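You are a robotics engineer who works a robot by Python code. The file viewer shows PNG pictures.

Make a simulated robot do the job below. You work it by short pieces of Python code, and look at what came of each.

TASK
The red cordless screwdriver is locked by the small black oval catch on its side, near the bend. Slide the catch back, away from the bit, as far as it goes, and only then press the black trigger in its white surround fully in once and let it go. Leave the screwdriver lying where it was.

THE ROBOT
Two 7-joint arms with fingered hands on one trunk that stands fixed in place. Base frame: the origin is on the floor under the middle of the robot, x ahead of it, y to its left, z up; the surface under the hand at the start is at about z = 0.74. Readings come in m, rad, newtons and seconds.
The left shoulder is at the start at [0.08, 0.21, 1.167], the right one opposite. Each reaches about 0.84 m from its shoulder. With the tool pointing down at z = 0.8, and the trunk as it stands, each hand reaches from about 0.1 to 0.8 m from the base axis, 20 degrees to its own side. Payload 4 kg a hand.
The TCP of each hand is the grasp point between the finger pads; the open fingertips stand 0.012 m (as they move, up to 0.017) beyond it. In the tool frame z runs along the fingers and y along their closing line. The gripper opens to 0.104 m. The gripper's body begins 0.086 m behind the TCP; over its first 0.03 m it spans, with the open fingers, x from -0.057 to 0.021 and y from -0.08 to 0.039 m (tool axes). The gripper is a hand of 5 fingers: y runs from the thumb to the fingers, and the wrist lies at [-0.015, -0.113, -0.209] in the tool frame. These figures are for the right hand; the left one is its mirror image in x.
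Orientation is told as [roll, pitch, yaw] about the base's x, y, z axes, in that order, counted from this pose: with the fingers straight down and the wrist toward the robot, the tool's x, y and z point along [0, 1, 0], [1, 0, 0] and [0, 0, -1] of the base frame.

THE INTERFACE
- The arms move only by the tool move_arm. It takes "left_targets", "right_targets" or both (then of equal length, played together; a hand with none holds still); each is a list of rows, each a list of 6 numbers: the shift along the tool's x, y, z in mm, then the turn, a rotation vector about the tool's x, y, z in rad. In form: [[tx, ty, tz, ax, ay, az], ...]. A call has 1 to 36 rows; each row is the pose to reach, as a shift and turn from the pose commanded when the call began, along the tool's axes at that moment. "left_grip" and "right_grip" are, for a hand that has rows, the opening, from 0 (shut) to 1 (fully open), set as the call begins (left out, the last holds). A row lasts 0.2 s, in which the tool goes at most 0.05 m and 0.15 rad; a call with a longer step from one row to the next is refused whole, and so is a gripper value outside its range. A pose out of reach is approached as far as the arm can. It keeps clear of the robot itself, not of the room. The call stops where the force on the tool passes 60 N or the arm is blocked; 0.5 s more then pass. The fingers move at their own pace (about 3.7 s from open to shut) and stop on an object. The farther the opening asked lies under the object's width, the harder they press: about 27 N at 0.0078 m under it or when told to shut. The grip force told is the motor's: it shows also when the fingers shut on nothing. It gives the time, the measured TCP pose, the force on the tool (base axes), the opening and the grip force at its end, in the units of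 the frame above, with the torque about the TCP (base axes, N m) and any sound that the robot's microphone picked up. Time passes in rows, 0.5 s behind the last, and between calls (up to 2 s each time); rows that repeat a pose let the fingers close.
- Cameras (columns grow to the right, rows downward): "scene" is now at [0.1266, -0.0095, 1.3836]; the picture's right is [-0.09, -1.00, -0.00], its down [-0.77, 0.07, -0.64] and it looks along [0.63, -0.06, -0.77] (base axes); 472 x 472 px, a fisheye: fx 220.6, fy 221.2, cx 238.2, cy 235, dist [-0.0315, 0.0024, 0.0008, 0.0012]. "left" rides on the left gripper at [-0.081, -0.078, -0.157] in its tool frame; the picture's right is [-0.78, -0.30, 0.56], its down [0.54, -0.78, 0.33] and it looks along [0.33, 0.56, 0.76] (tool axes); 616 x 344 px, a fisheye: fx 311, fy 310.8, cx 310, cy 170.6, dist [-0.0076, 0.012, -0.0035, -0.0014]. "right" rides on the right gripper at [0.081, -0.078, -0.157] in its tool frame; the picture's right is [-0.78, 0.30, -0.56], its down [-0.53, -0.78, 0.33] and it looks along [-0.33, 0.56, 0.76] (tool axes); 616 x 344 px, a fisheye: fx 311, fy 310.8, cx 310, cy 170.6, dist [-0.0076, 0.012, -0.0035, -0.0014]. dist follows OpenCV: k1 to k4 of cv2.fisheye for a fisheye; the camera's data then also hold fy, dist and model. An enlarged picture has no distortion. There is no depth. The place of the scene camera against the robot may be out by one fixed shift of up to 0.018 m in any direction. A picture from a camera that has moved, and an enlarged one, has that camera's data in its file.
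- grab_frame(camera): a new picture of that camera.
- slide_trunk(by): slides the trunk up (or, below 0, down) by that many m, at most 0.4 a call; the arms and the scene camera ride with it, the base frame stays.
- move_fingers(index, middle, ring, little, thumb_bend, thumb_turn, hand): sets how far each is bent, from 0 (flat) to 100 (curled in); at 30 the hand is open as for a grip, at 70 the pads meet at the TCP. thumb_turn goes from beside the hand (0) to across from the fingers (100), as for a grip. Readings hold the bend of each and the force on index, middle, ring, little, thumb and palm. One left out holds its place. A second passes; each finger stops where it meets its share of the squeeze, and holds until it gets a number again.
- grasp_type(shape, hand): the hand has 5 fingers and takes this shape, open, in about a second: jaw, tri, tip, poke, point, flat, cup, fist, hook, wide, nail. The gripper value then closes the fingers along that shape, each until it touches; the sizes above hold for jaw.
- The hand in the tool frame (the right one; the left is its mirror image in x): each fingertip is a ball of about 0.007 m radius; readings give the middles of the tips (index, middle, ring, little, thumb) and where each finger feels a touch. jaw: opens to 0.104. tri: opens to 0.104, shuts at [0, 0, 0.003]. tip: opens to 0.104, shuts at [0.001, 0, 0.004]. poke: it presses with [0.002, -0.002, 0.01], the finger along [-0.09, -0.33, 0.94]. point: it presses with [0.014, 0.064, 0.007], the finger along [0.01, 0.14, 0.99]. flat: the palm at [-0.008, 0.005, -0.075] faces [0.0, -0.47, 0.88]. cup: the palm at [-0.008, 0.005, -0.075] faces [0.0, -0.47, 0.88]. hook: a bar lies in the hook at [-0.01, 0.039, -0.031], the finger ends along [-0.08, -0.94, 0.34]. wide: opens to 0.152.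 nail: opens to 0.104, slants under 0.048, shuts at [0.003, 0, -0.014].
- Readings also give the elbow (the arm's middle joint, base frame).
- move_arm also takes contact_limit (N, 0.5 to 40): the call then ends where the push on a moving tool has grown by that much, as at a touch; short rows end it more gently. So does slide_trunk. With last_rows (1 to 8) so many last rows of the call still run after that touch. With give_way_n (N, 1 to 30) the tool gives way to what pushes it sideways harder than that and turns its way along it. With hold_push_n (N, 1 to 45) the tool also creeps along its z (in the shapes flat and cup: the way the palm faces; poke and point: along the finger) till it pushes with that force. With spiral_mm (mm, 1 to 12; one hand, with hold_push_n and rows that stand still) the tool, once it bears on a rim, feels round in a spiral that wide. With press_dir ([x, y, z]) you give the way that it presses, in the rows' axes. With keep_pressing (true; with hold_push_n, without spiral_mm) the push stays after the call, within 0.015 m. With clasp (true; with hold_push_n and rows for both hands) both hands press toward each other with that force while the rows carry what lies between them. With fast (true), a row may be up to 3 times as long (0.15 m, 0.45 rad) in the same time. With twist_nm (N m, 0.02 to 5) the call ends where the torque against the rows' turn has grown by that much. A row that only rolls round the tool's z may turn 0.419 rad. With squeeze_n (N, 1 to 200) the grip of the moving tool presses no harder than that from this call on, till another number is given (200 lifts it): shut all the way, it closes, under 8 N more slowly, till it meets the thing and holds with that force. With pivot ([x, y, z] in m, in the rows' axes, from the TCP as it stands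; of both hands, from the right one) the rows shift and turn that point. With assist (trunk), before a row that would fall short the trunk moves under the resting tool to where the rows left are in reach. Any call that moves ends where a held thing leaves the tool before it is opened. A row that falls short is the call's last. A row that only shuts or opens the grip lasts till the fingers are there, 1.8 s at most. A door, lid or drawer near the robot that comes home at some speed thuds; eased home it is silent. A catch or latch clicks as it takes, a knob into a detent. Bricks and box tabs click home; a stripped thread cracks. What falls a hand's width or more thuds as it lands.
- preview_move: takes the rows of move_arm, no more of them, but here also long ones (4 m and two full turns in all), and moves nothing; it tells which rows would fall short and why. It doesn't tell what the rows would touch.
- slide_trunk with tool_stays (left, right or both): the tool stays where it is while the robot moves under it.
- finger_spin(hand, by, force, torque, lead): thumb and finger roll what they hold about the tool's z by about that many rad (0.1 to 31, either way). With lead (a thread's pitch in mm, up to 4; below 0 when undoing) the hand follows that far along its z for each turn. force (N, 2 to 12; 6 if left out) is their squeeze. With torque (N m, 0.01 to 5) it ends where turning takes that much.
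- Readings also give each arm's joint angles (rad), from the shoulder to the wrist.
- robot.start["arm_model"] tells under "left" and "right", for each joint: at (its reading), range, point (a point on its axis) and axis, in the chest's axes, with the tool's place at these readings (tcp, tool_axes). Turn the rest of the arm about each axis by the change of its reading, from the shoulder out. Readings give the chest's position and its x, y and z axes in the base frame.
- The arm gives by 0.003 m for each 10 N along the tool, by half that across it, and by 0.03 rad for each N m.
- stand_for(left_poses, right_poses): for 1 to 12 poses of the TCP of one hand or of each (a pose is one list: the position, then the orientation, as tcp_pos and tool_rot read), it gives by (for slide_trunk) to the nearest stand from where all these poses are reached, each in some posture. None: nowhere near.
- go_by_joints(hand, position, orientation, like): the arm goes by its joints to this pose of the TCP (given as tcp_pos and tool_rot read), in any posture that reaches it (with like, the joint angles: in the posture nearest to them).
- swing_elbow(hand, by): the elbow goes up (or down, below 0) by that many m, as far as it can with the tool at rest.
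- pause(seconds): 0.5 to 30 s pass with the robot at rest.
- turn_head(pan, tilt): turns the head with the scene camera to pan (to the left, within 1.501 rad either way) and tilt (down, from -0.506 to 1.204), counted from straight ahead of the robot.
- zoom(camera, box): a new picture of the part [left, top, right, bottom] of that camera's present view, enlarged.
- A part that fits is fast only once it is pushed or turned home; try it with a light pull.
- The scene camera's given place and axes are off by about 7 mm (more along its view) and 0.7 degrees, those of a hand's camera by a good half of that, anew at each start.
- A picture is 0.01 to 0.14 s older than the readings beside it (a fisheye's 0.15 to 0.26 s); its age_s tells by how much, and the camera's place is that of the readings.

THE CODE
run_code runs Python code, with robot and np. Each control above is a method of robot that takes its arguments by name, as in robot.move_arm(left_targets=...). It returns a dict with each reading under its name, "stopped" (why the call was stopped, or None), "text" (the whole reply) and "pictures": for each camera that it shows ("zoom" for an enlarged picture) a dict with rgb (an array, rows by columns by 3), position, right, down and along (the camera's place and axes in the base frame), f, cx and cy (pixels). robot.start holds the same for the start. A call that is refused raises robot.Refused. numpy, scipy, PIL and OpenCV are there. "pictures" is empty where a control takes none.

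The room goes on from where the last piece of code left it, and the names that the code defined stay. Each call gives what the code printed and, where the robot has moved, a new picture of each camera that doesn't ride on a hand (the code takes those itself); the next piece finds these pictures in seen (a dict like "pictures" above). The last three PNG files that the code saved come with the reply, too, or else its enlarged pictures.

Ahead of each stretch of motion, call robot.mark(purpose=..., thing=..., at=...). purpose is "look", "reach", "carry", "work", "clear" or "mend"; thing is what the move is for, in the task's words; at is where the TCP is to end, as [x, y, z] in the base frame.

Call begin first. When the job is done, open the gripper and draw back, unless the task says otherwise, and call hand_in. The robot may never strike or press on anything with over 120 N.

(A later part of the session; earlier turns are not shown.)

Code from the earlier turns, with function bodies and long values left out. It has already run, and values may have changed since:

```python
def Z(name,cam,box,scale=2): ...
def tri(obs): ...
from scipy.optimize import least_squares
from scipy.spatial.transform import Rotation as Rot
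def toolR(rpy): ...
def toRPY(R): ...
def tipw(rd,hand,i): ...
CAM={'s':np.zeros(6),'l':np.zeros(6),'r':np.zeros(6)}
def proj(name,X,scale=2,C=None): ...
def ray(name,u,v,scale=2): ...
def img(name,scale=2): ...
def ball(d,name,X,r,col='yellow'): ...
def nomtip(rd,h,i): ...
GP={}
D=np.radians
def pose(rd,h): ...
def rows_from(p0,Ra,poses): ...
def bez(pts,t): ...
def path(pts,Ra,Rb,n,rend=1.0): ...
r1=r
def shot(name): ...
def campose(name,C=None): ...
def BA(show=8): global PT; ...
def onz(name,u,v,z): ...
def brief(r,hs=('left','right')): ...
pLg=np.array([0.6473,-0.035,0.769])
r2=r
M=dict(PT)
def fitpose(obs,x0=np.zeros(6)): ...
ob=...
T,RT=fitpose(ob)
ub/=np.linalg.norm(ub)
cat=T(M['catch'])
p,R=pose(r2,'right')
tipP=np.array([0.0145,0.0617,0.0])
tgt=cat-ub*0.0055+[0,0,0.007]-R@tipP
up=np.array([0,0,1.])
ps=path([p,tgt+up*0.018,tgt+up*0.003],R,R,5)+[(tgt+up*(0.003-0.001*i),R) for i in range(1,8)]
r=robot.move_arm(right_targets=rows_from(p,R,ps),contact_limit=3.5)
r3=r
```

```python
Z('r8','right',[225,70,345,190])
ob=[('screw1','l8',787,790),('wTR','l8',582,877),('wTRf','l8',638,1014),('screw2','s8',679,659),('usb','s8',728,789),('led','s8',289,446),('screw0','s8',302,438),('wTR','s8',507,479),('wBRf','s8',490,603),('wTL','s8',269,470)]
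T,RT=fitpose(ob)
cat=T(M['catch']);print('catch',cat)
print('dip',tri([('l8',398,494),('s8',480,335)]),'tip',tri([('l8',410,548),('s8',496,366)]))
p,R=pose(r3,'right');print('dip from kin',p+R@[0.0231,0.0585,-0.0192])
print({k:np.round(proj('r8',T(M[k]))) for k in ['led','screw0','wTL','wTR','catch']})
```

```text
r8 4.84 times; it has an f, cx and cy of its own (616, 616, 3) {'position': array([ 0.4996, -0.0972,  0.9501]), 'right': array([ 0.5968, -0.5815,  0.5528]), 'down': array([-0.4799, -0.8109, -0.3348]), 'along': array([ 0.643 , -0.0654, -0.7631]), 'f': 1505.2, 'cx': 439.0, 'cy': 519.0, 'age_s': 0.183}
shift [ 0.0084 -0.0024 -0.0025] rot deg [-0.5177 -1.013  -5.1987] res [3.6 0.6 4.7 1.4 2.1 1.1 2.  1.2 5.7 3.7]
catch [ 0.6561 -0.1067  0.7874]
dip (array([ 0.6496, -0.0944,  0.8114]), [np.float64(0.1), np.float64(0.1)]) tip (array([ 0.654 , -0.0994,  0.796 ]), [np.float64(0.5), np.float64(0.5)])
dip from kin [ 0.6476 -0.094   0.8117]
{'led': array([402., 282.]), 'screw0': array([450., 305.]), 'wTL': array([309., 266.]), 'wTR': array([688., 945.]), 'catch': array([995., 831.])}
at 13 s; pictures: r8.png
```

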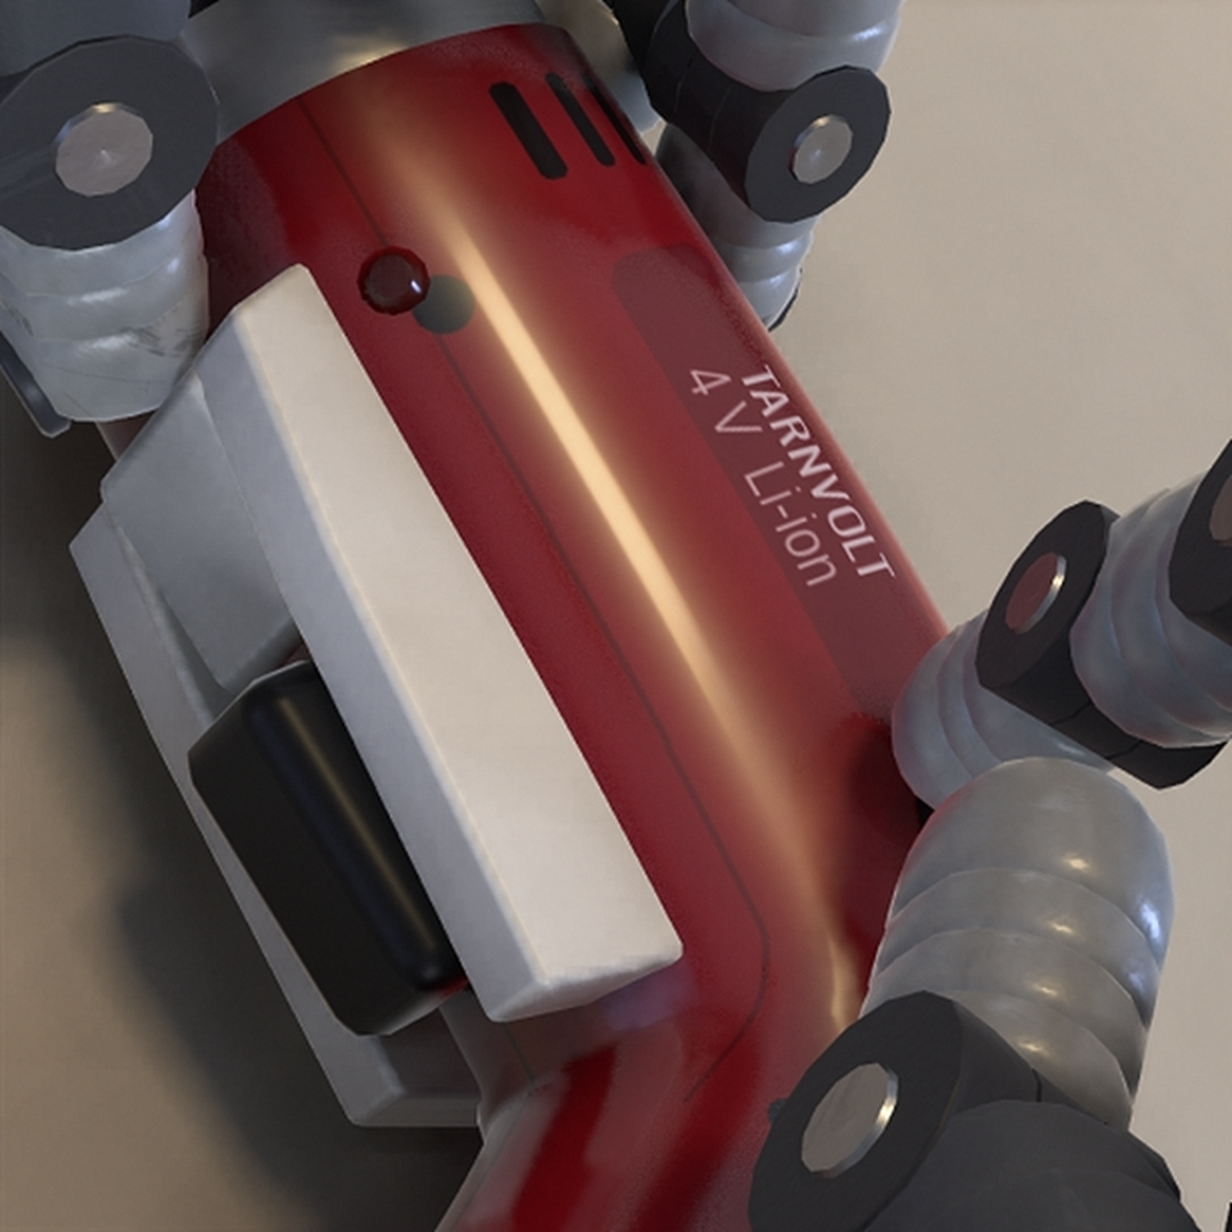

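```python
def fitrel(obs,extra={}):
    # object pose + small per-shot camera errors + extra free points
    c=np.array([0.63,-0.08,0.766]);sh=sorted({shot(o[1]) for o in obs});ek=list(extra)
    def T(x,X): return Rot.from_rotvec(x[3:6]).apply(np.array(X)-c)+c+x[:3]
    m=6+6*len(sh);sig=np.array(([.0005]*3+[.0015]*3)*len(sh))
    def res(x):
        C=dict(CAM);C.update({s:x[6+6*i:12+6*i] for i,s in enumerate(sh)})
        r=[(proj(n,T(x,M[k]),C=C)-[u,v])/2 for k,n,u,v in obs]
        for i,k in enumerate(ek): r+=[(proj(n,x[m+3*i:m+3*i+3],C=C)-[u,v])/4 for n,u,v in extra[k]]
        return np.concatenate(r+[x[6:m]/sig])
    x0=np.concatenate([np.zeros(m)]+[tri(extra[k])[0] for k in ek])
    s=least_squares(res,x0,x_scale=0.01,loss='soft_l1');x=s.x
    CAM.update({q:x[6+6*i:12+6*i] for i,q in enumerate(sh)})
    print('shift',x[:3],'rot deg',np.degrees(x[3:6]),'res',np.round(2*np.linalg.norm(res(x)[:-len(sig)].reshape(-1,2),axis=1),1))
    RT=Rot.from_rotvec(x[3:6]).as_matrix();E={k:x[m+3*i:m+3*i+3] for i,k in enumerate(ek)}
    for k in ek: print(k,E[k],'in model',RT.T@(E[k]-c-x[:3])+c)
    return (lambda X:T(x,X)),RT,E
ob+=[('led','r8',394,281),('screw0','r8',443,305),('wTL','r8',301,264),('wTR','r8',682,949),('wBRf','r8',353,1123),('wBLf','r8',69,546),('wTRfl','r8',492,1021)]
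T,RT,E=fitrel(ob,{'dip':[('l8',398,494),('s8',480,335),('r8',1033,594)],'tip':[('l8',410,548),('s8',496,366),('r8',980,730)]})
cat=T(M['catch']);print(cat,M['catch'],tipw(r3,'right',0))
```

```text
shift [ 0.0071 -0.002  -0.0014] rot deg [-0.0849  0.1912 -5.2602] res [1.9 1.5 4.  1.9 0.7 1.  0.4 2.2 1.  1.9 0.5 0.3 0.6 2.5 0.2 1.2 2.1 0.1
 1.5 0.4 1.6 1.4 1.8]
dip [ 0.649  -0.0945  0.8115] in model [ 0.6428 -0.0914  0.8129]
tip [ 0.6537 -0.0999  0.7957] in model [ 0.648  -0.0963  0.7971]
[ 0.6553 -0.1066  0.7878] [ 0.6502 -0.1029  0.7893] [ 0.6544 -0.1013  0.7924]
at 13 s; pictures: none, as the robot has not moved
```

```python
ub=RT@np.array([0,-1.,0]);ub[2]=0;ub/=np.linalg.norm(ub)
p,R=pose(r3,'right')
a=p+np.array([0.0015,0,0])+ub*0.0005
ps=[(a,R)]*5+[(a+ub*0.001*i,R) for i in range(1,9)]+[(a+ub*0.008,R)]*2
robot.mark(purpose="work",thing="the small black oval catch",at=[float(v) for v in a+ub*0.008])
r=robot.move_arm(right_targets=rows_from(p,R,ps),hold_push_n=6,press_dir=[0,0,1]);brief(r);r4=r
Z('l9','left',[345,90,475,220]);Z('s9','scene',[215,200,275,260]);Z('r9','right',[225,70,345,190])
print(tipw(r,'right',0),cat)
```

```text
t 15.7 stopped None
  left_tcp_pos: [0.6474, -0.0372, 0.7704]
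  left_tool_rot: [-0.442, -0.002, -0.17]
  left_force: [-0.6, -1.0, 2.0]
  left_mean force: [-0.26, -0.15, 2.88]
  left_torque: [-0.02, -0.07, 0.02]
  left_gripper_width: 0.0397
  left_gripper_force: 12.9
  left_bend: [42.0, 44.0, 40.0, 40.0, 72.0, 100.0]
  left_finger forces: [4.9, 7.9, 0.1, 0.0, 13.0, 0.0]
  left_fingertips: [[-0.009, 0.0395, 0.0066], [0.0135, 0.0384, 0.0088], [0.0275, 0.0469, -0.0002], [0.0434, 0.0477, -0.0138], [-0.0014, -0.0143, 0.0049]]
  left_touch: [[-0.0093, 0.0349, 0.0061], [0.0118, 0.0341, 0.0078], -, -, [-0.0006, -0.0089, 0.0046]]
  right_tcp_pos: [0.6052, -0.1442, 0.7899]
  right_tool_rot: [0.001, -0.015, 0.445]
  right_force: [-3.2, 1.5, 6.0]
  right_mean force: [-3.04, 1.76, 5.89]
  right_torque: [0.27, -0.34, 0.18]
  right_gripper_width: 0.0001
  right_gripper_force: 0.0
  right_bend: [28.0, 100.0, 100.0, 100.0, 98.0, 87.0]
  right_finger forces: [6.3, 0.1, 0.0, 0.0, 0.0, 0.0]
  right_fingertips: [[0.0138, 0.0631, 0.0002], [-0.0099, -0.0079, -0.0584], [-0.0248, -0.01, -0.0627], [-0.0376, -0.0106, -0.0668], [0.0179, 0.0305, -0.0279]]
  right_touch: [[0.0135, 0.0628, 0.0054], -, -, -, -]
  heard: click
l9 4.04 times; it has an f, cx and cy of its own (616, 616, 3) {'position': array([ 0.57  , -0.0298,  0.9492]), 'right': array([-0.4494, -0.8762, -0.1743]), 'down': array([-0.7065,  0.4679, -0.5309]), 'along': array([ 0.5468, -0.1154, -0.8293]), 'f': 1256.8, 'cx': -142.2, 'cy': 381.4, 'age_s': 0.19}
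s9 7.74 times; it has an f, cx and cy of its own (472, 472, 3) {'position': array([ 0.1252, -0.0089,  1.3838]), 'right': array([-0.0945, -0.9955,  0.0001]), 'down': array([-0.7668,  0.0727, -0.6377]), 'along': array([ 0.6348, -0.0603, -0.7703]), 'f': 1706.5, 'cx': 181.8, 'cy': 275.9, 'age_s': 0.233}
r9 4.84 times; it has an f, cx and cy of its own (616, 616, 3) {'position': array([ 0.4983, -0.1052,  0.9462]), 'right': array([ 0.5933, -0.5798,  0.5585]), 'down': array([-0.4684, -0.8128, -0.3463]), 'along': array([ 0.6547, -0.0561, -0.7538]), 'f': 1505.2, 'cx': 439.0, 'cy': 519.0, 'age_s': 0.173}
[ 0.6562 -0.1046  0.7907] [ 0.6553 -0.1066  0.7878]
at 16 s; pictures: scene, l9.png, s9.png, r9.png
```

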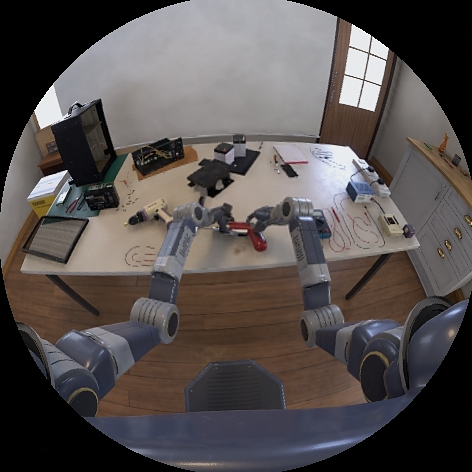

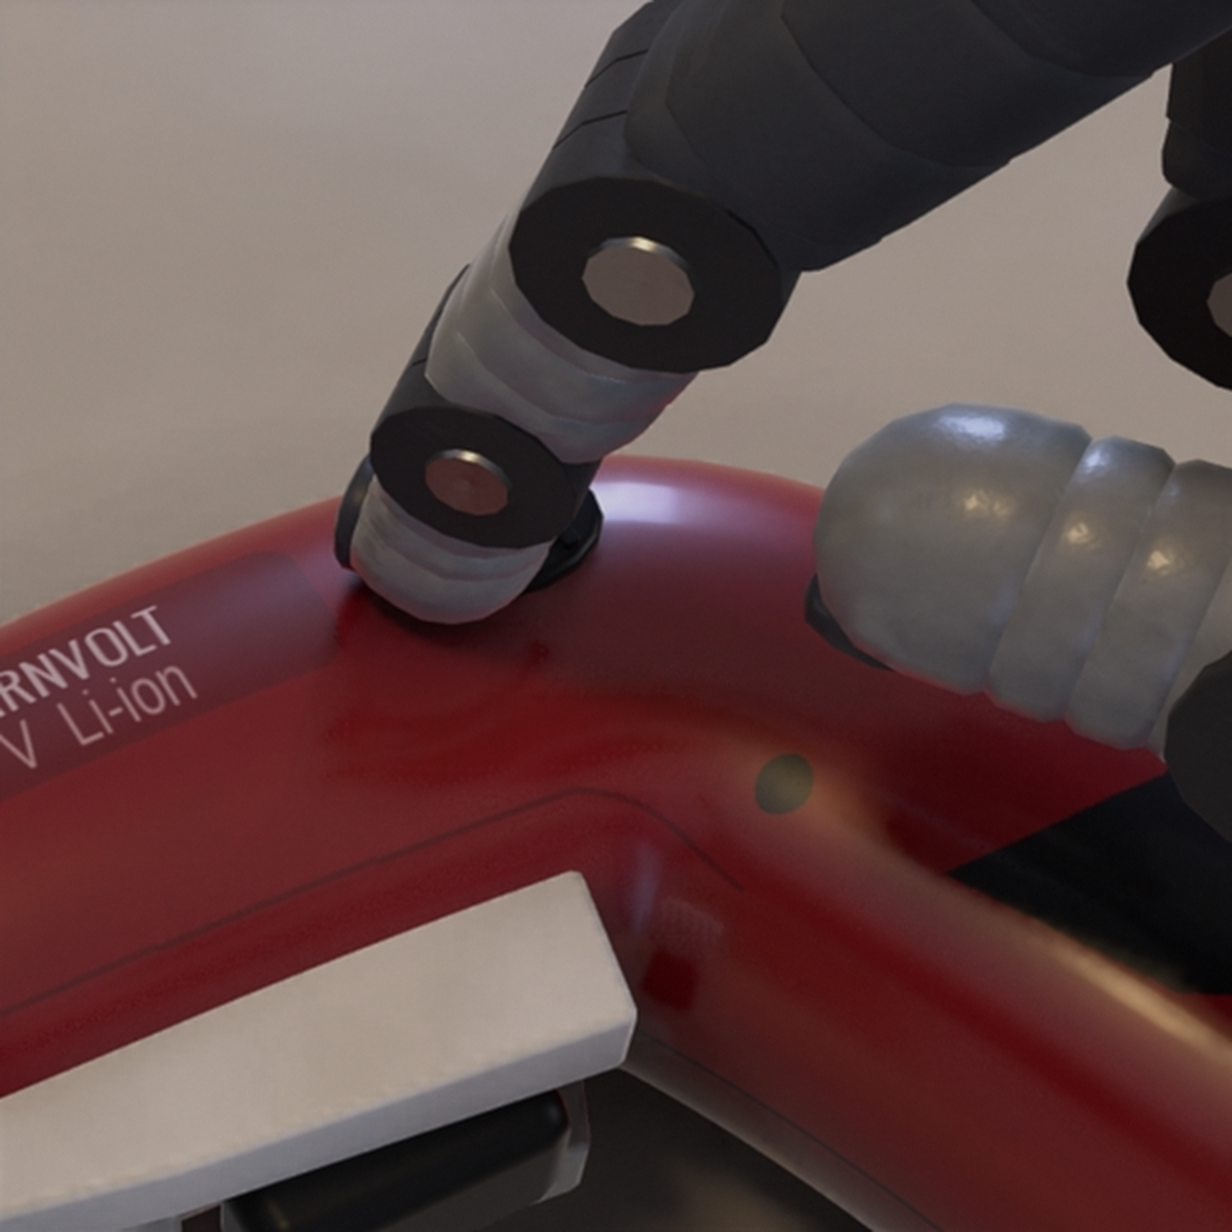

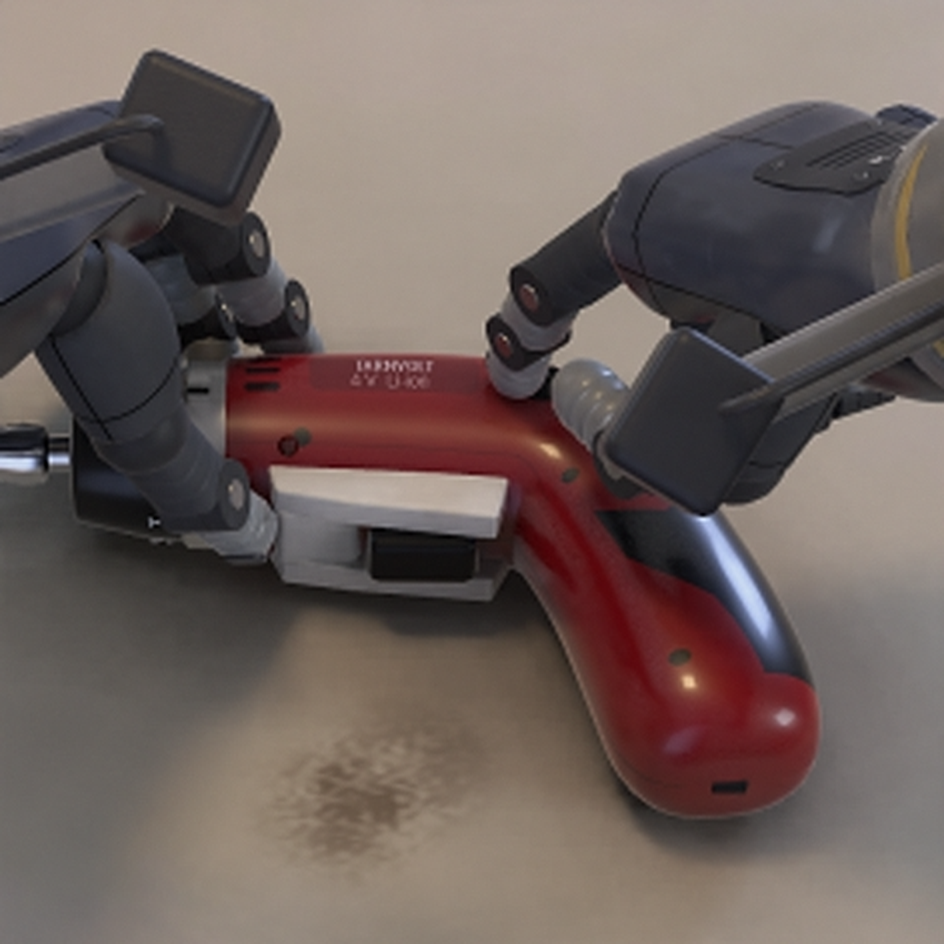

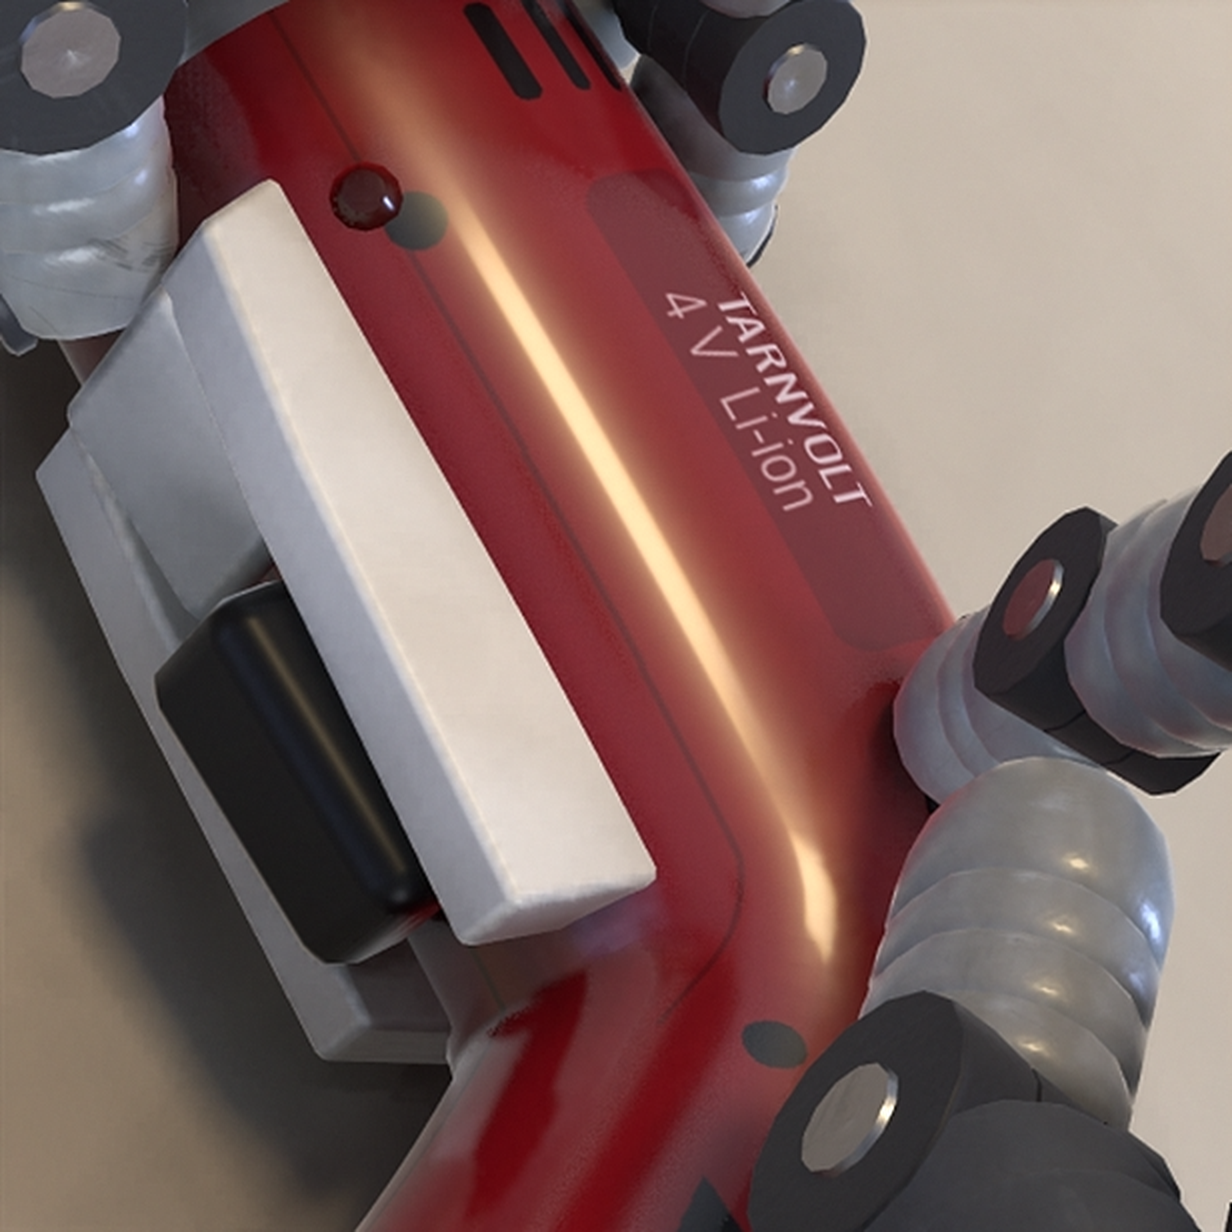

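```python
p,R=pose(r4,'right')
d=ub*0.005+np.array([-0.001,0,0])
ps=[(p+d*i/4,R) for i in range(1,5)]+[(p+d,R)]
robot.mark(purpose="work",thing="the small black oval catch",at=[float(v) for v in p+d])
r=robot.move_arm(right_targets=rows_from(p,R,ps),hold_push_n=7,press_dir=[0,0,1]);brief(r);r5=r
Z('l10','left',[345,90,475,220])
print(tipw(r,'right',0),cat)
```

```text
t 17.2 stopped None
  left_tcp_pos: [0.6474, -0.0373, 0.7704]
  left_tool_rot: [-0.44, -0.004, -0.172]
  left_force: [-1.2, -1.4, 2.3]
  left_torque: [-0.05, -0.05, 0.0]
  left_gripper_width: 0.0397
  left_gripper_force: 12.4
  left_bend: [42.0, 44.0, 40.0, 40.0, 72.0, 100.0]
  left_finger forces: [5.0, 7.9, 0.0, 0.0, 13.0, 0.0]
  left_fingertips: [[-0.009, 0.0395, 0.0066], [0.0135, 0.0384, 0.0088], [0.0275, 0.0469, -0.0002], [0.0434, 0.0477, -0.0138], [-0.0014, -0.0143, 0.0049]]
  left_touch: [[-0.0087, 0.0349, 0.006], [0.0117, 0.0339, 0.0076], -, -, [0.0, -0.0098, 0.0049]]
  right_tcp_pos: [0.6051, -0.1484, 0.7898]
  right_tool_rot: [-0.001, -0.015, 0.445]
  right_force: [-1.3, 3.0, 5.8]
  right_torque: [0.24, -0.32, 0.15]
  right_gripper_width: 0.0001
  right_gripper_force: 0.1
  right_bend: [27.0, 100.0, 100.0, 100.0, 98.0, 87.0]
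  right_finger forces: [6.1, 0.0, 0.0, 0.1, 0.1, 0.1]
  right_fingertips: [[0.0146, 0.064, -0.0006], [-0.0099, -0.0079, -0.0584], [-0.0248, -0.01, -0.0627], [-0.0376, -0.0106, -0.0668], [0.0179, 0.0305, -0.0279]]
  right_touch: [[0.0147, 0.0636, 0.0041], -, -, -, -]
l10 4.04 times; it has an f, cx and cy of its own (616, 616, 3) {'position': array([ 0.57  , -0.0297,  0.9492]), 'right': array([-0.4501, -0.8759, -0.1741]), 'down': array([-0.7062,  0.4683, -0.531 ]), 'along': array([ 0.5466, -0.116 , -0.8293]), 'f': 1256.8, 'cx': -142.2, 'cy': 381.4, 'age_s': 0.186}
[ 0.6566 -0.1077  0.7913] [ 0.6553 -0.1066  0.7878]
at 17 s; pictures: scene, l10.png
```

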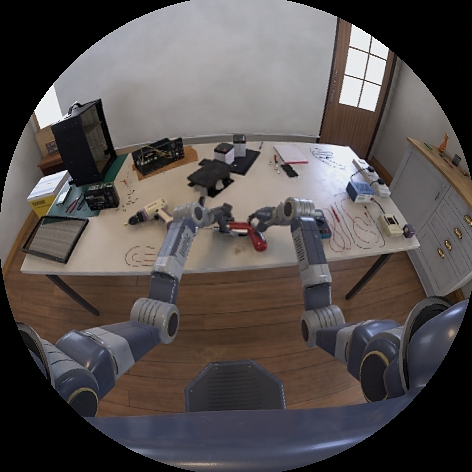

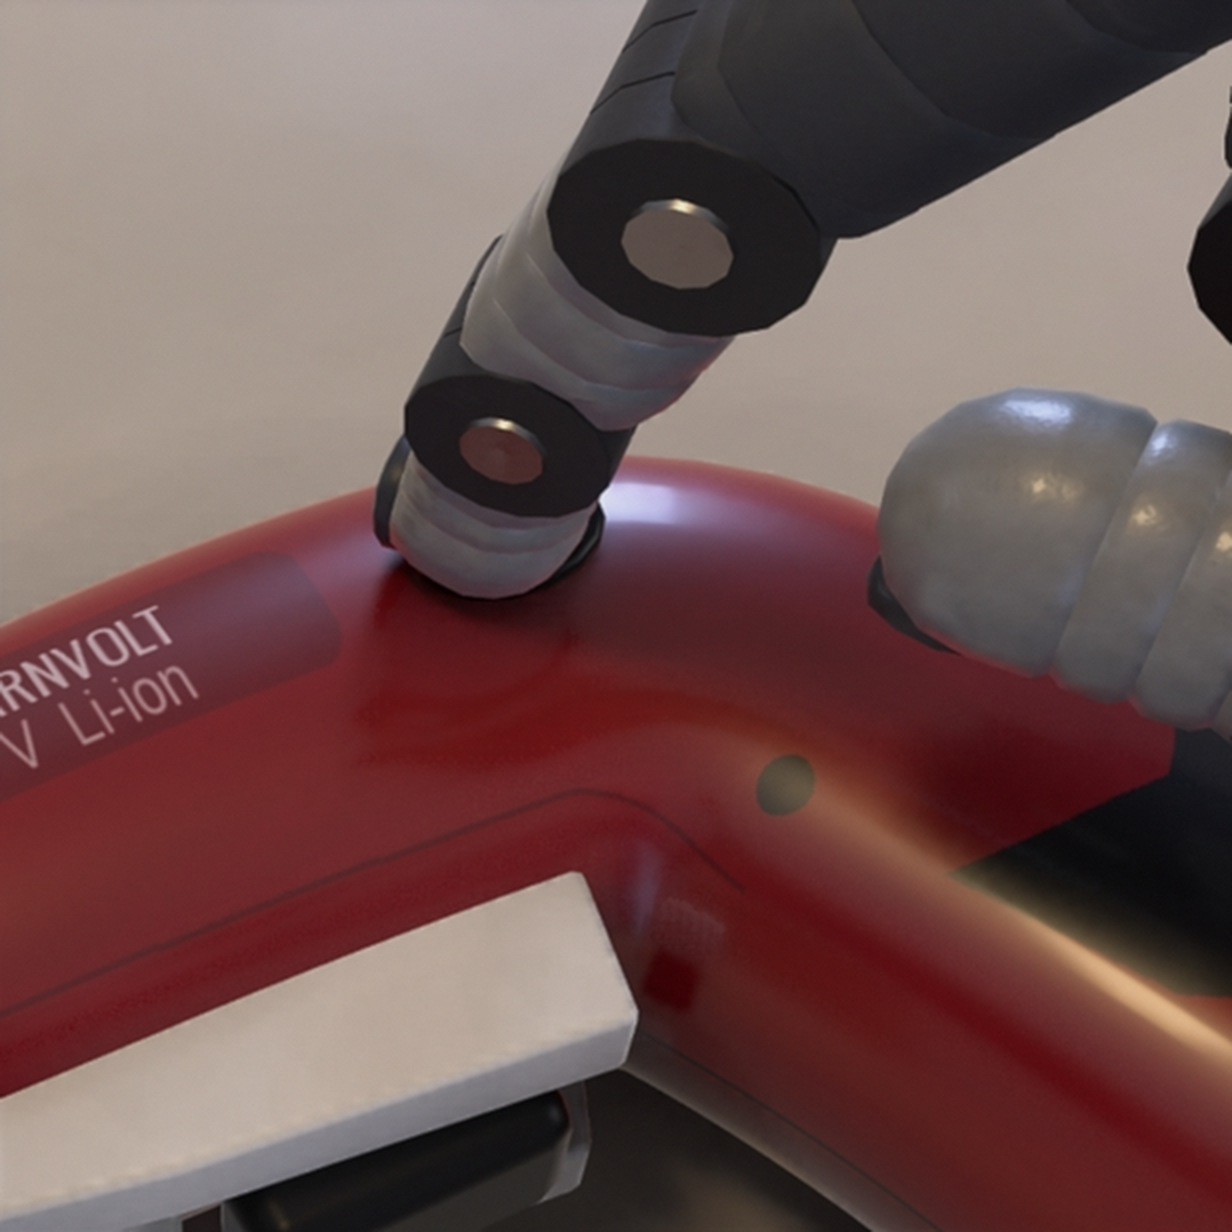

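```python
p,R=pose(r5,'right')
d=ub*0.005+np.array([-0.003,0,0])
ps=[(p+d*i/5,R) for i in range(1,6)]+[(p+d,R)]*2
robot.mark(purpose="work",thing="the small black oval catch",at=[float(v) for v in p+d])
r=robot.move_arm(right_targets=rows_from(p,R,ps),hold_push_n=12,press_dir=[0,0,1]);brief(r);r6=r
Z('l11','left',[345,90,475,220])
print(tipw(r,'right',0),cat)
```

```text
t 19.1 stopped None
  left_tcp_pos: [0.6472, -0.0375, 0.7703]
  left_tool_rot: [-0.44, -0.004, -0.172]
  left_force: [-0.6, -1.4, 3.4]
  left_mean force: [0.47, -1.84, 2.71]
  left_torque: [-0.05, -0.05, 0.01]
  left_gripper_width: 0.0394
  left_gripper_force: 13.1
  left_bend: [42.0, 44.0, 40.0, 40.0, 72.0, 100.0]
  left_finger forces: [5.1, 7.9, 0.0, 0.1, 12.9, 0.1]
  left_fingertips: [[-0.009, 0.0395, 0.0066], [0.0125, 0.0388, 0.0097], [0.0275, 0.0469, -0.0002], [0.0434, 0.0477, -0.0138], [-0.0014, -0.0143, 0.0049]]
  left_touch: [[-0.0089, 0.0354, 0.0065], [0.0126, 0.0343, 0.0074], -, -, [-0.0002, -0.0083, 0.0054]]
  right_tcp_pos: [0.6036, -0.1526, 0.787]
  right_tool_rot: [0.002, -0.034, 0.449]
  right_force: [1.0, 6.7, 11.5]
  right_mean force: [1.45, 6.24, 10.38]
  right_torque: [0.48, -0.56, 0.3]
  right_gripper_width: 0.0001
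  right_gripper_force: 0.1
  right_bend: [26.0, 100.0, 100.0, 100.0, 98.0, 87.0]
  right_finger forces: [12.2, 0.0, 0.0, 0.0, 0.0, 0.1]
  right_fingertips: [[0.0154, 0.0661, -0.0018], [-0.0099, -0.0079, -0.0584], [-0.0248, -0.01, -0.0627], [-0.0376, -0.0106, -0.0668], [0.0179, 0.0305, -0.0279]]
  right_touch: [[0.0146, 0.0666, 0.0022], -, -, -, -]
l11 4.04 times; it has an f, cx and cy of its own (616, 616, 3) {'position': array([ 0.5693, -0.0313,  0.9477]), 'right': array([-0.4507, -0.8755, -0.1742]), 'down': array([-0.7059,  0.469 , -0.5308]), 'along': array([ 0.5465, -0.1163, -0.8293]), 'f': 1256.8, 'cx': -142.2, 'cy': 381.4, 'age_s': 0.18}
[ 0.6564 -0.1101  0.7911] [ 0.6553 -0.1066  0.7878]
at 19 s; pictures: scene, l11.png
```

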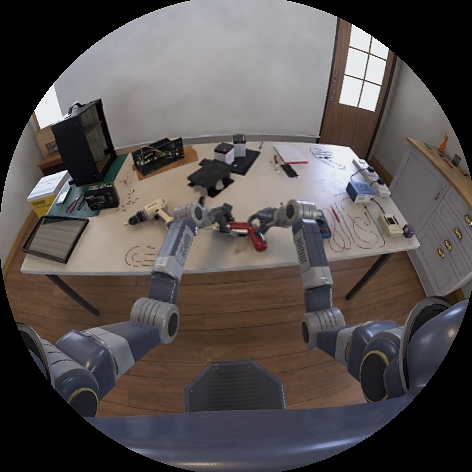

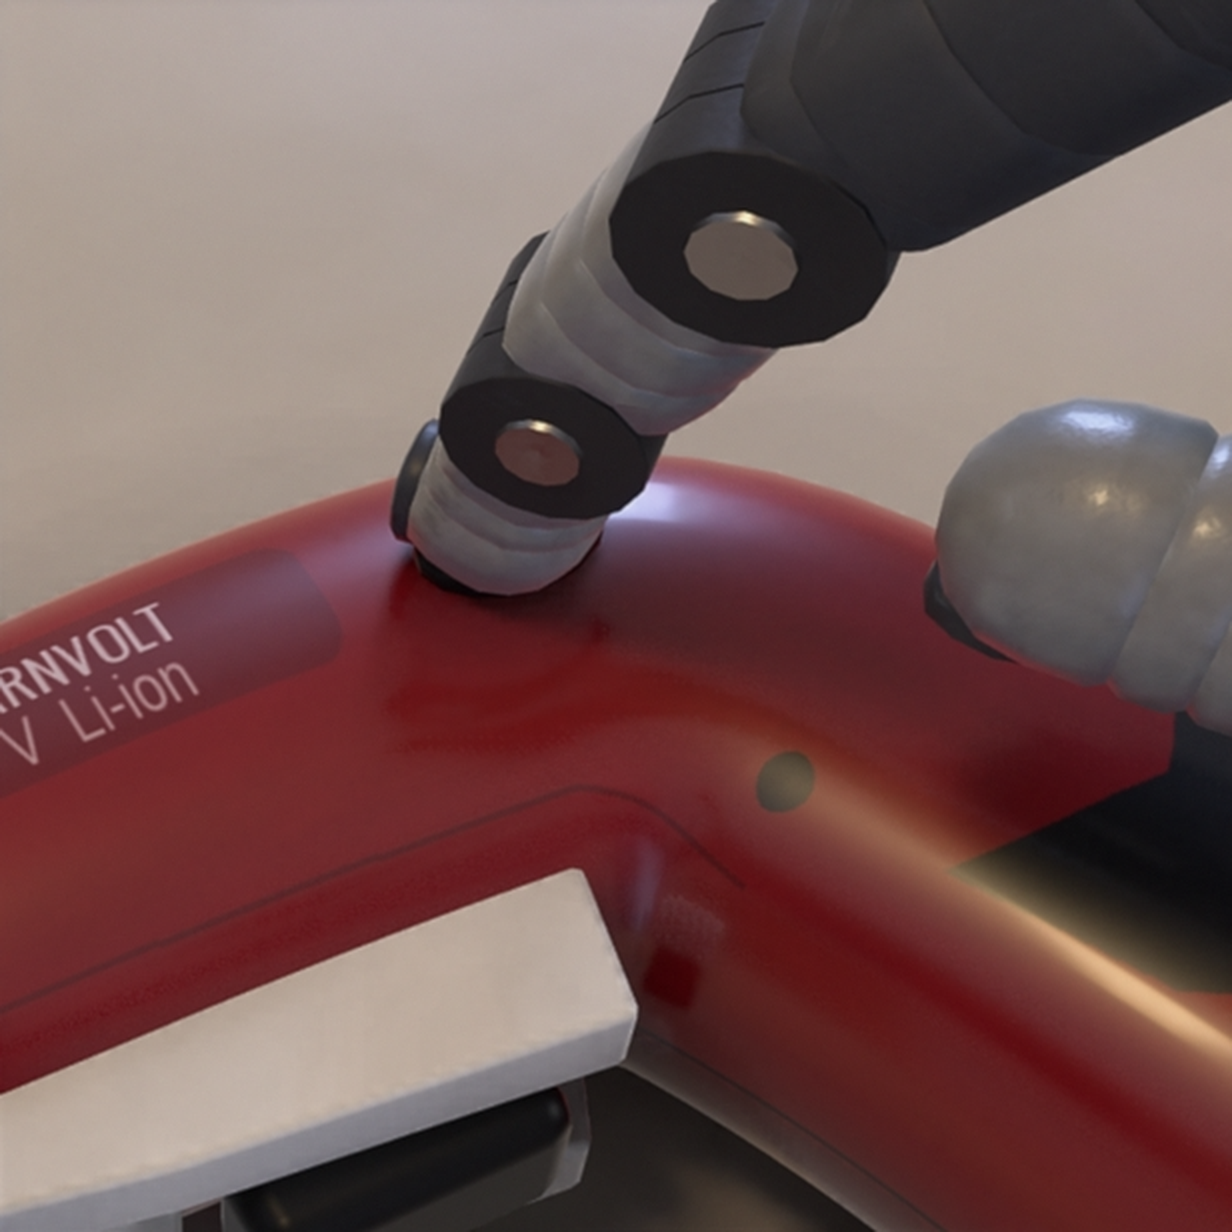

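```python
p,R=pose(r2,'right')
def onplane(name,u,v,p,R,x):
    o,d=ray(name,u,v);o=(o-p)@R;d=d@R;return o+d*(x-o[0])/d[0]
print('mid PIP cap',onplane('l6',838,330,p,R,-0.002),'thumb IP cap',onplane('l6',890,578,p,R,0.0263),'idx PIP cap',onplane('l6',473,305,p,R,0.0226))
Z('l12','left',[400,40,616,300]);Z('r12','right',[230,80,470,320]);Z('s12','scene',[130,170,330,340])
print(r6['left_elbow'])
```

```text
mid PIP cap [-0.002   0.0215 -0.0328] thumb IP cap [ 0.0263  0.0069 -0.0309] idx PIP cap [ 0.0226  0.0515 -0.0435]
l12 1.39 times; it has an f, cx and cy of its own (616, 616, 3) {'position': array([ 0.5693, -0.0313,  0.9477]), 'right': array([-0.4507, -0.8755, -0.1742]), 'down': array([-0.7059,  0.469 , -0.5308]), 'along': array([ 0.5465, -0.1163, -0.8293]), 'f': 431.1, 'cx': -119.0, 'cy': 309.6, 'age_s': 0.18}
r12 2.17 times; it has an f, cx and cy of its own (616, 616, 3) {'position': array([ 0.4923, -0.1152,  0.9414]), 'right': array([ 0.5858, -0.5805,  0.5656]), 'down': array([-0.4592, -0.8127, -0.3586]), 'along': array([ 0.6678, -0.0497, -0.7426]), 'f': 675.2, 'cx': 194.7, 'cy': 223.6, 'age_s': 0.197}
s12 1.97 times; it has an f, cx and cy of its own (472, 472, 3) {'position': array([ 0.1251, -0.0082,  1.3838]), 'right': array([-0.0945, -0.9955,  0.0006]), 'down': array([-0.7668,  0.0724, -0.6378]), 'along': array([ 0.6349, -0.0607, -0.7702]), 'f': 434.8, 'cx': 258.9, 'cy': 183.3, 'age_s': 0.256}
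[0.2592, 0.1541, 0.9318]
at 19 s; pictures: l12.png, r12.png, s12.png
```

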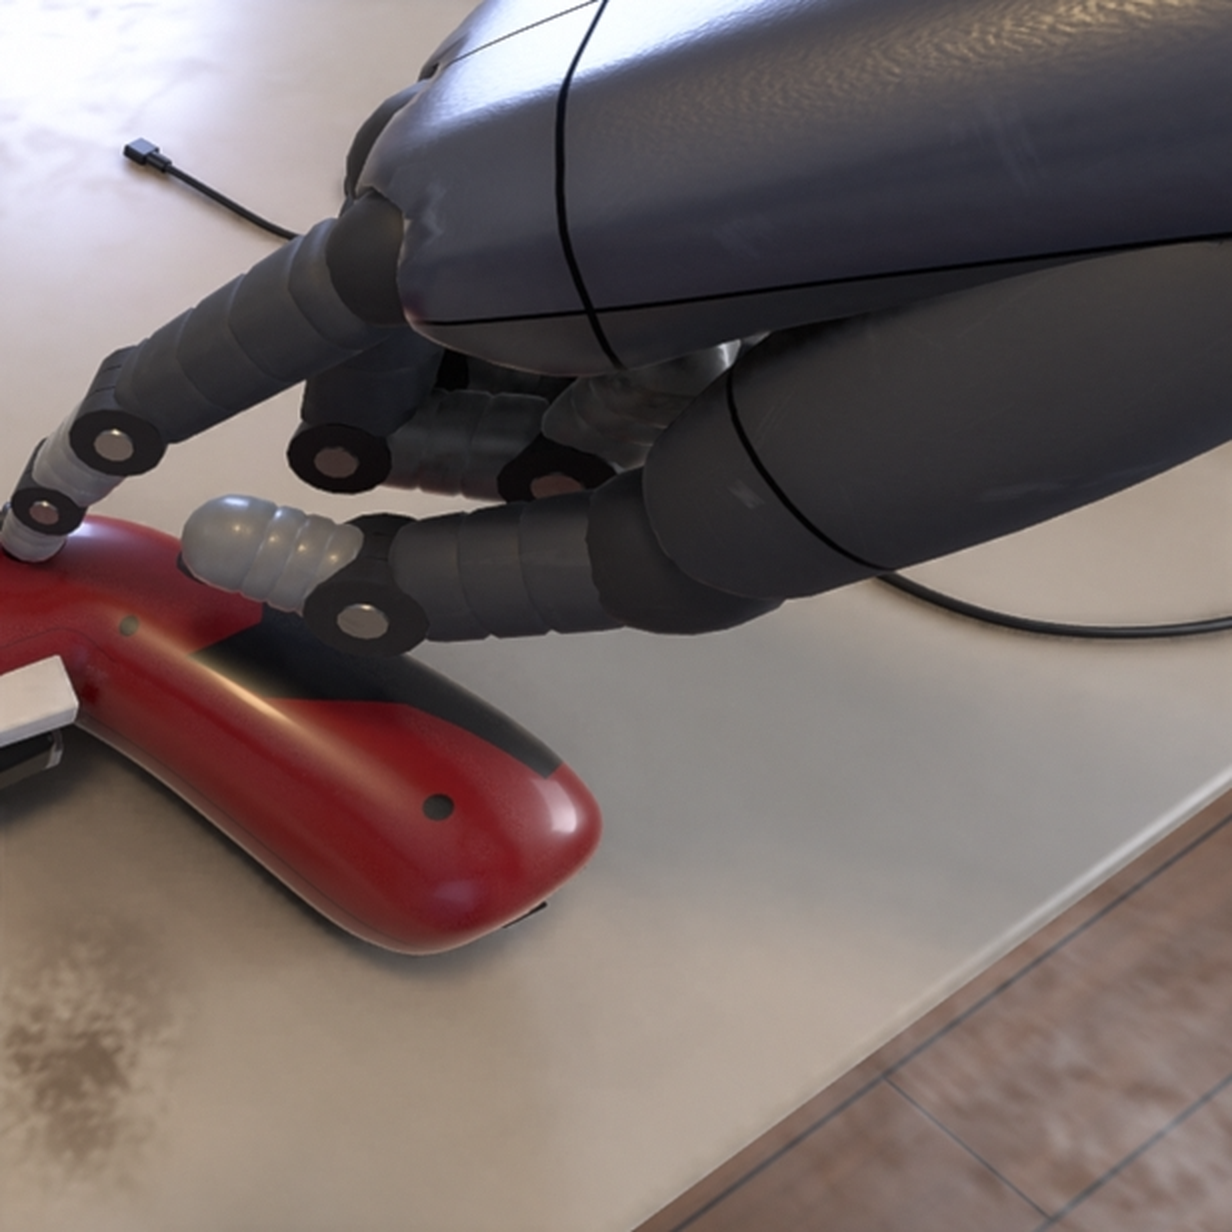

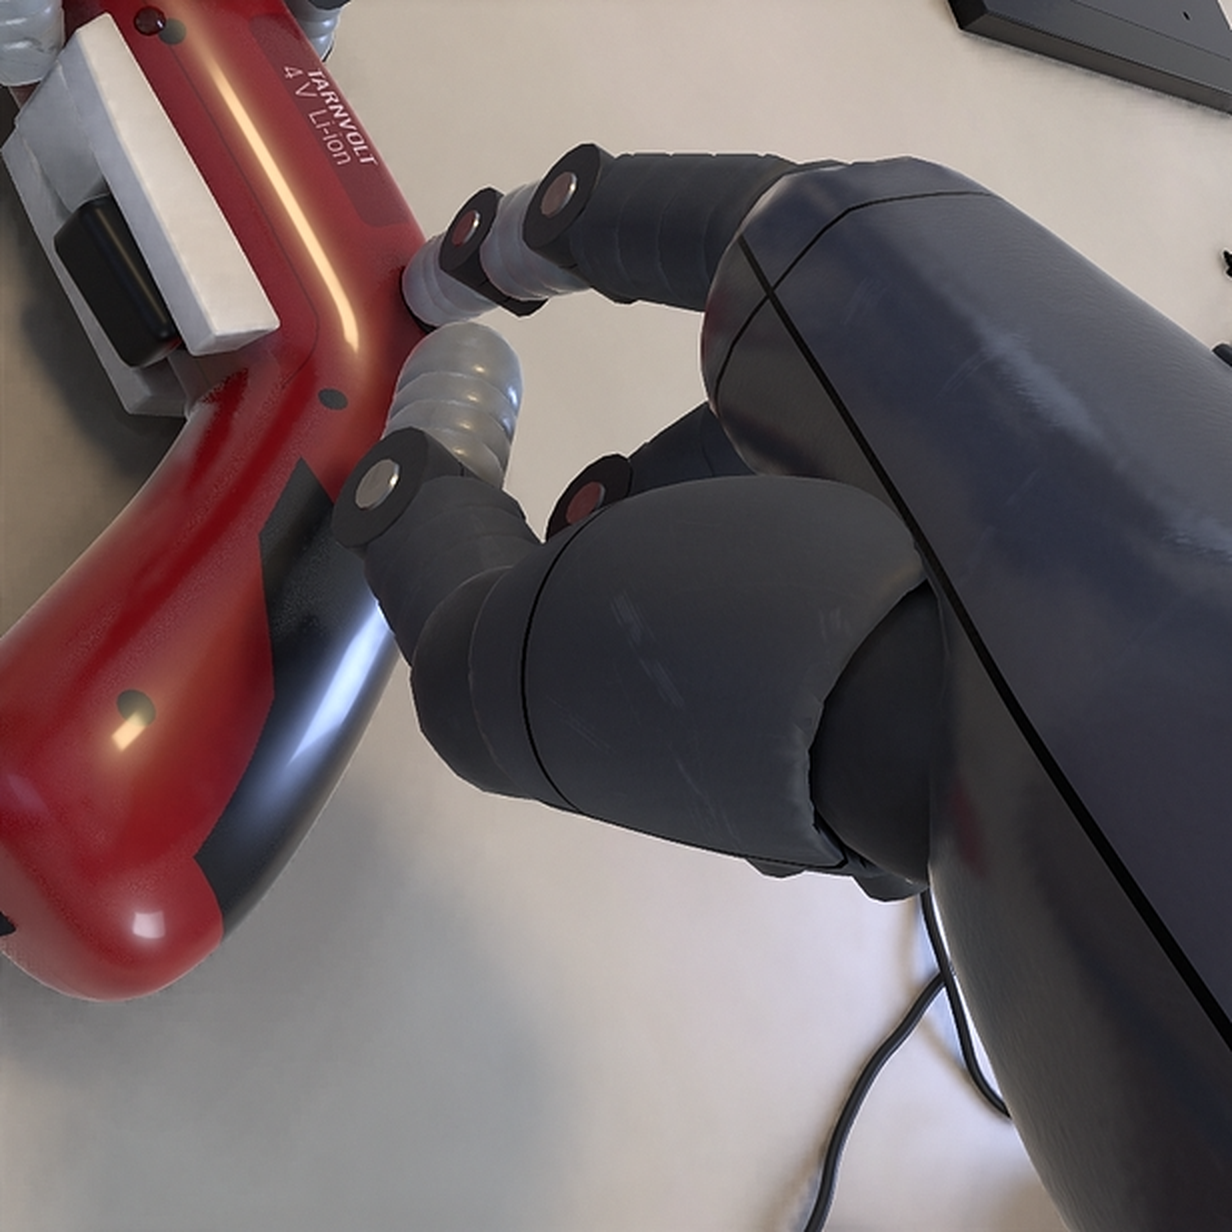

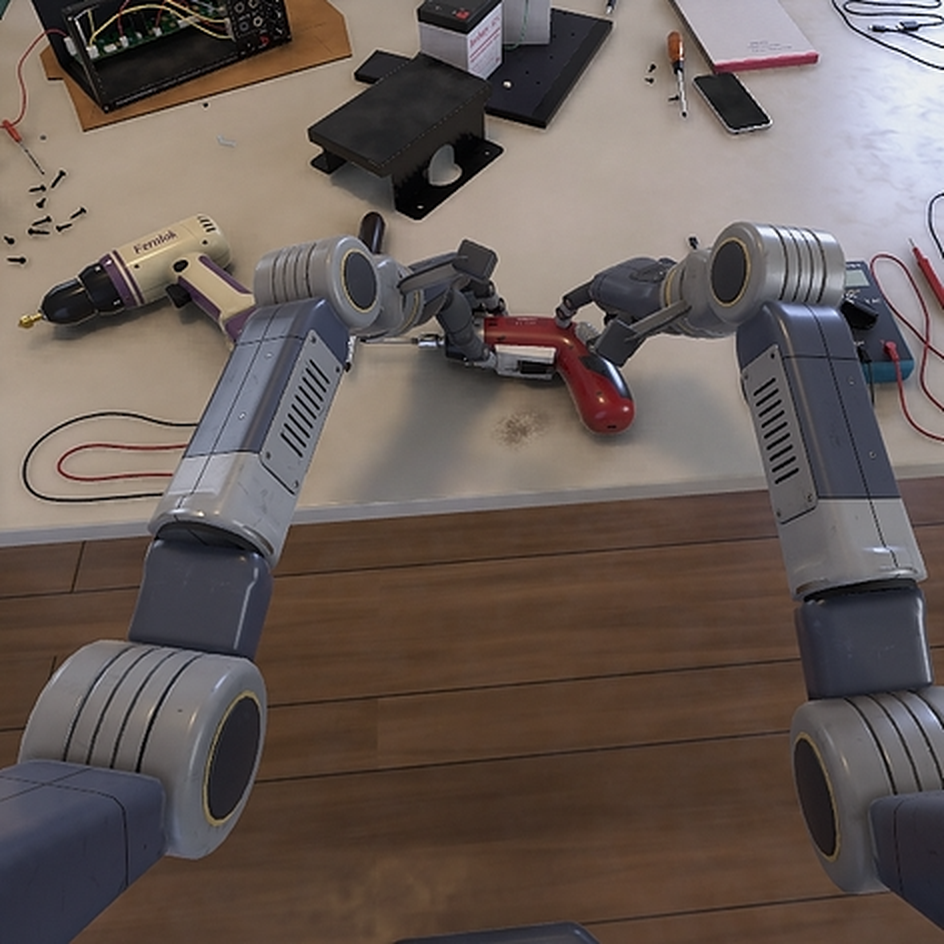

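```python
p,R=pose(r6,'right')
th=(tri([('l12',690,545),('r12',530,675)])[0]-p)@R
print('thumb MCP',th,'midPIP',(tri([('l12',336,462),('r12',586,502)])[0]-p)@R,'idxMCP',onplane('l12',395,255,p,R,0.015),'midDIP',onplane('l12',555,487,p,R,-0.002))
print('table edge',onz('s12',400,508,0.741),onz('s12',700,483,0.741))
HS=[([0.018,0.0305,-0.028],.008),([0.016,0.007,-0.031],.011),(th,.013),([-0.0105,0.0215,-0.033],.011),([-0.027,0.017,-0.036],.011),([-0.042,0.010,-0.045],.011),([-0.0105,-0.006,-0.04],.009),([-0.026,-0.008,-0.044],.009),([-0.012,0.03,-0.078],.012),([-0.03,0.027,-0.079],.012),([-0.047,0.02,-0.082],.012),([0.005,-0.033,-0.085],.02)]
def segd(x,a,b):
    t=np.clip((x-a)@(b-a)/((b-a)@(b-a)),0,1);return np.linalg.norm(x-a-t*(b-a))
hd=np.array([0.95,0.31,0]);hn=np.array([-0.31,0.95,0])
def dhandle(x):
    q=RT.T@(x-T(M['usb']));s=q@hd;rad=np.hypot(q@hn,q[2])-0.025;ax=max(-s,s-0.1)
    return np.hypot(max(rad,0),max(ax,0))+min(max(rad,ax),0)
pl,Rl=pose(r6,'left');lw=pl+Rl@[0.015,-0.113,-0.209];le=np.array(r6['left_elbow']);lc=pl+Rl@[-0.085,-0.084,-0.165]
def clear(p,R):
    W=[(p+R@np.array(c),r) for c,r in HS];cam=p+R@[0.085,-0.084,-0.165]
    return np.array([min(w[2]-r-0.741 for w,r in W),min(dhandle(w)-r for w,r in W),segd(cam,lw,le)-0.045-0.022,np.linalg.norm(cam-lc)-0.044])
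trig=T([0.6125,-0.077,0.7662]);nt=RT@[1.,0,0];print(trig,nt)
for tip,pit in [([0.0145,0.0617,0],25),([0.016,0.085,-0.015],10),([0.016,0.085,-0.015],15)]:
  for yaw in [0,-5,-10,-15,-20]:
    for roll in [0,-10]:
        Rt=toolR([D(roll),D(-pit),D(yaw)]);pt=trig+nt*0.004-Rt@tip
        print(pit,yaw,roll,pt,clear(pt,Rt))
```

```text
thumb MCP [ 0.0126 -0.019  -0.0532] midPIP [-0.0026  0.0203 -0.0319] idxMCP [ 0.015   0.0275 -0.0821] midDIP [-0.002  -0.0071 -0.0413]
table edge [0.4979 0.0466 0.741 ] [ 0.5017 -0.2136  0.741 ]
[ 0.62   -0.0774  0.7648] [ 0.9958 -0.0917 -0.0033]
25 0 0 [ 0.568  -0.0923  0.7387] [ 0.0178 -0.0159  0.0832  0.1314]
25 0 -10 [ 0.567 -0.092  0.741] [ 0.0171 -0.0047  0.0719  0.1403]
25 -5 0 [ 0.567  -0.0873  0.7387] [ 0.0178 -0.0131  0.0692  0.129 ]
25 -5 -10 [ 0.5659 -0.087   0.741 ] [ 0.0171 -0.0009  0.061   0.139 ]
25 -10 0 [ 0.5664 -0.0823  0.7387] [ 0.0178 -0.0087  0.0567  0.1273]
25 -10 -10 [ 0.5654 -0.0819  0.741 ] [0.0171 0.0039 0.0523 0.1384]
25 -15 0 [ 0.5662 -0.0773  0.7387] [ 0.0178 -0.0031  0.0461  0.1264]
25 -15 -10 [ 0.5652 -0.0768  0.741 ] [0.0171 0.0094 0.0461 0.1386]
25 -20 0 [ 0.5664 -0.0723  0.7387] [0.0178 0.0032 0.0378 0.1262]
25 -20 -10 [ 0.5655 -0.0717  0.741 ] [0.0171 0.0155 0.0425 0.1394]
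10 0 0 [ 0.5429 -0.0938  0.7353] [ 0.015  -0.0143  0.0664  0.1071]
10 0 -10 [ 0.5423 -0.0961  0.7382] [ 0.0148 -0.0069  0.0533  0.1175]
10 -5 0 [ 0.5418 -0.0866  0.7353] [ 0.015  -0.0079  0.0512  0.1046]
10 -5 -10 [ 0.541  -0.0889  0.7382] [ 0.0148 -0.001   0.0403  0.1161]
10 -10 0 [ 0.5413 -0.0794  0.7353] [ 0.015  -0.0011  0.0371  0.1028]
10 -10 -10 [ 0.5404 -0.0817  0.7382] [0.0148 0.0054 0.0293 0.1154]
10 -15 0 [ 0.5415 -0.0722  0.7353] [0.015  0.005  0.0245 0.1018]
10 -15 -10 [ 0.5404 -0.0744  0.7382] [0.0148 0.012  0.0208 0.1155]
10 -20 0 [ 0.5423 -0.0651  0.7353] [0.015  0.0114 0.0139 0.1017]
10 -20 -10 [ 0.541  -0.0671  0.7382] [0.0148 0.0187 0.0152 0.1164]
15 0 0 [ 0.5457 -0.0938  0.7283] [ 0.0081 -0.016   0.0768  0.124 ]
15 0 -10 [ 0.545  -0.0961  0.7312] [ 0.0078 -0.0097  0.0657  0.1336]
15 -5 0 [ 0.5446 -0.0869  0.7283] [ 0.0081 -0.0091  0.0619  0.1215]
15 -5 -10 [ 0.5437 -0.0892  0.7312] [ 0.0078 -0.0031  0.0533  0.132 ]
15 -10 0 [ 0.5441 -0.0799  0.7283] [ 0.0081 -0.0021  0.0483  0.1197]
15 -10 -10 [ 0.543  -0.0821  0.7312] [0.0078 0.0037 0.0431 0.1313]
15 -15 0 [ 0.5443 -0.073   0.7283] [0.0081 0.0045 0.0365 0.1186]
15 -15 -10 [ 0.5429 -0.0751  0.7312] [0.0078 0.0107 0.0355 0.1312]
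15 -20 0 [ 0.545  -0.066   0.7283] [0.0081 0.0107 0.027  0.1184]
15 -20 -10 [ 0.5434 -0.068   0.7312] [0.0078 0.0177 0.0307 0.1319]
at 19 s; pictures: none, as the robot has not moved
```

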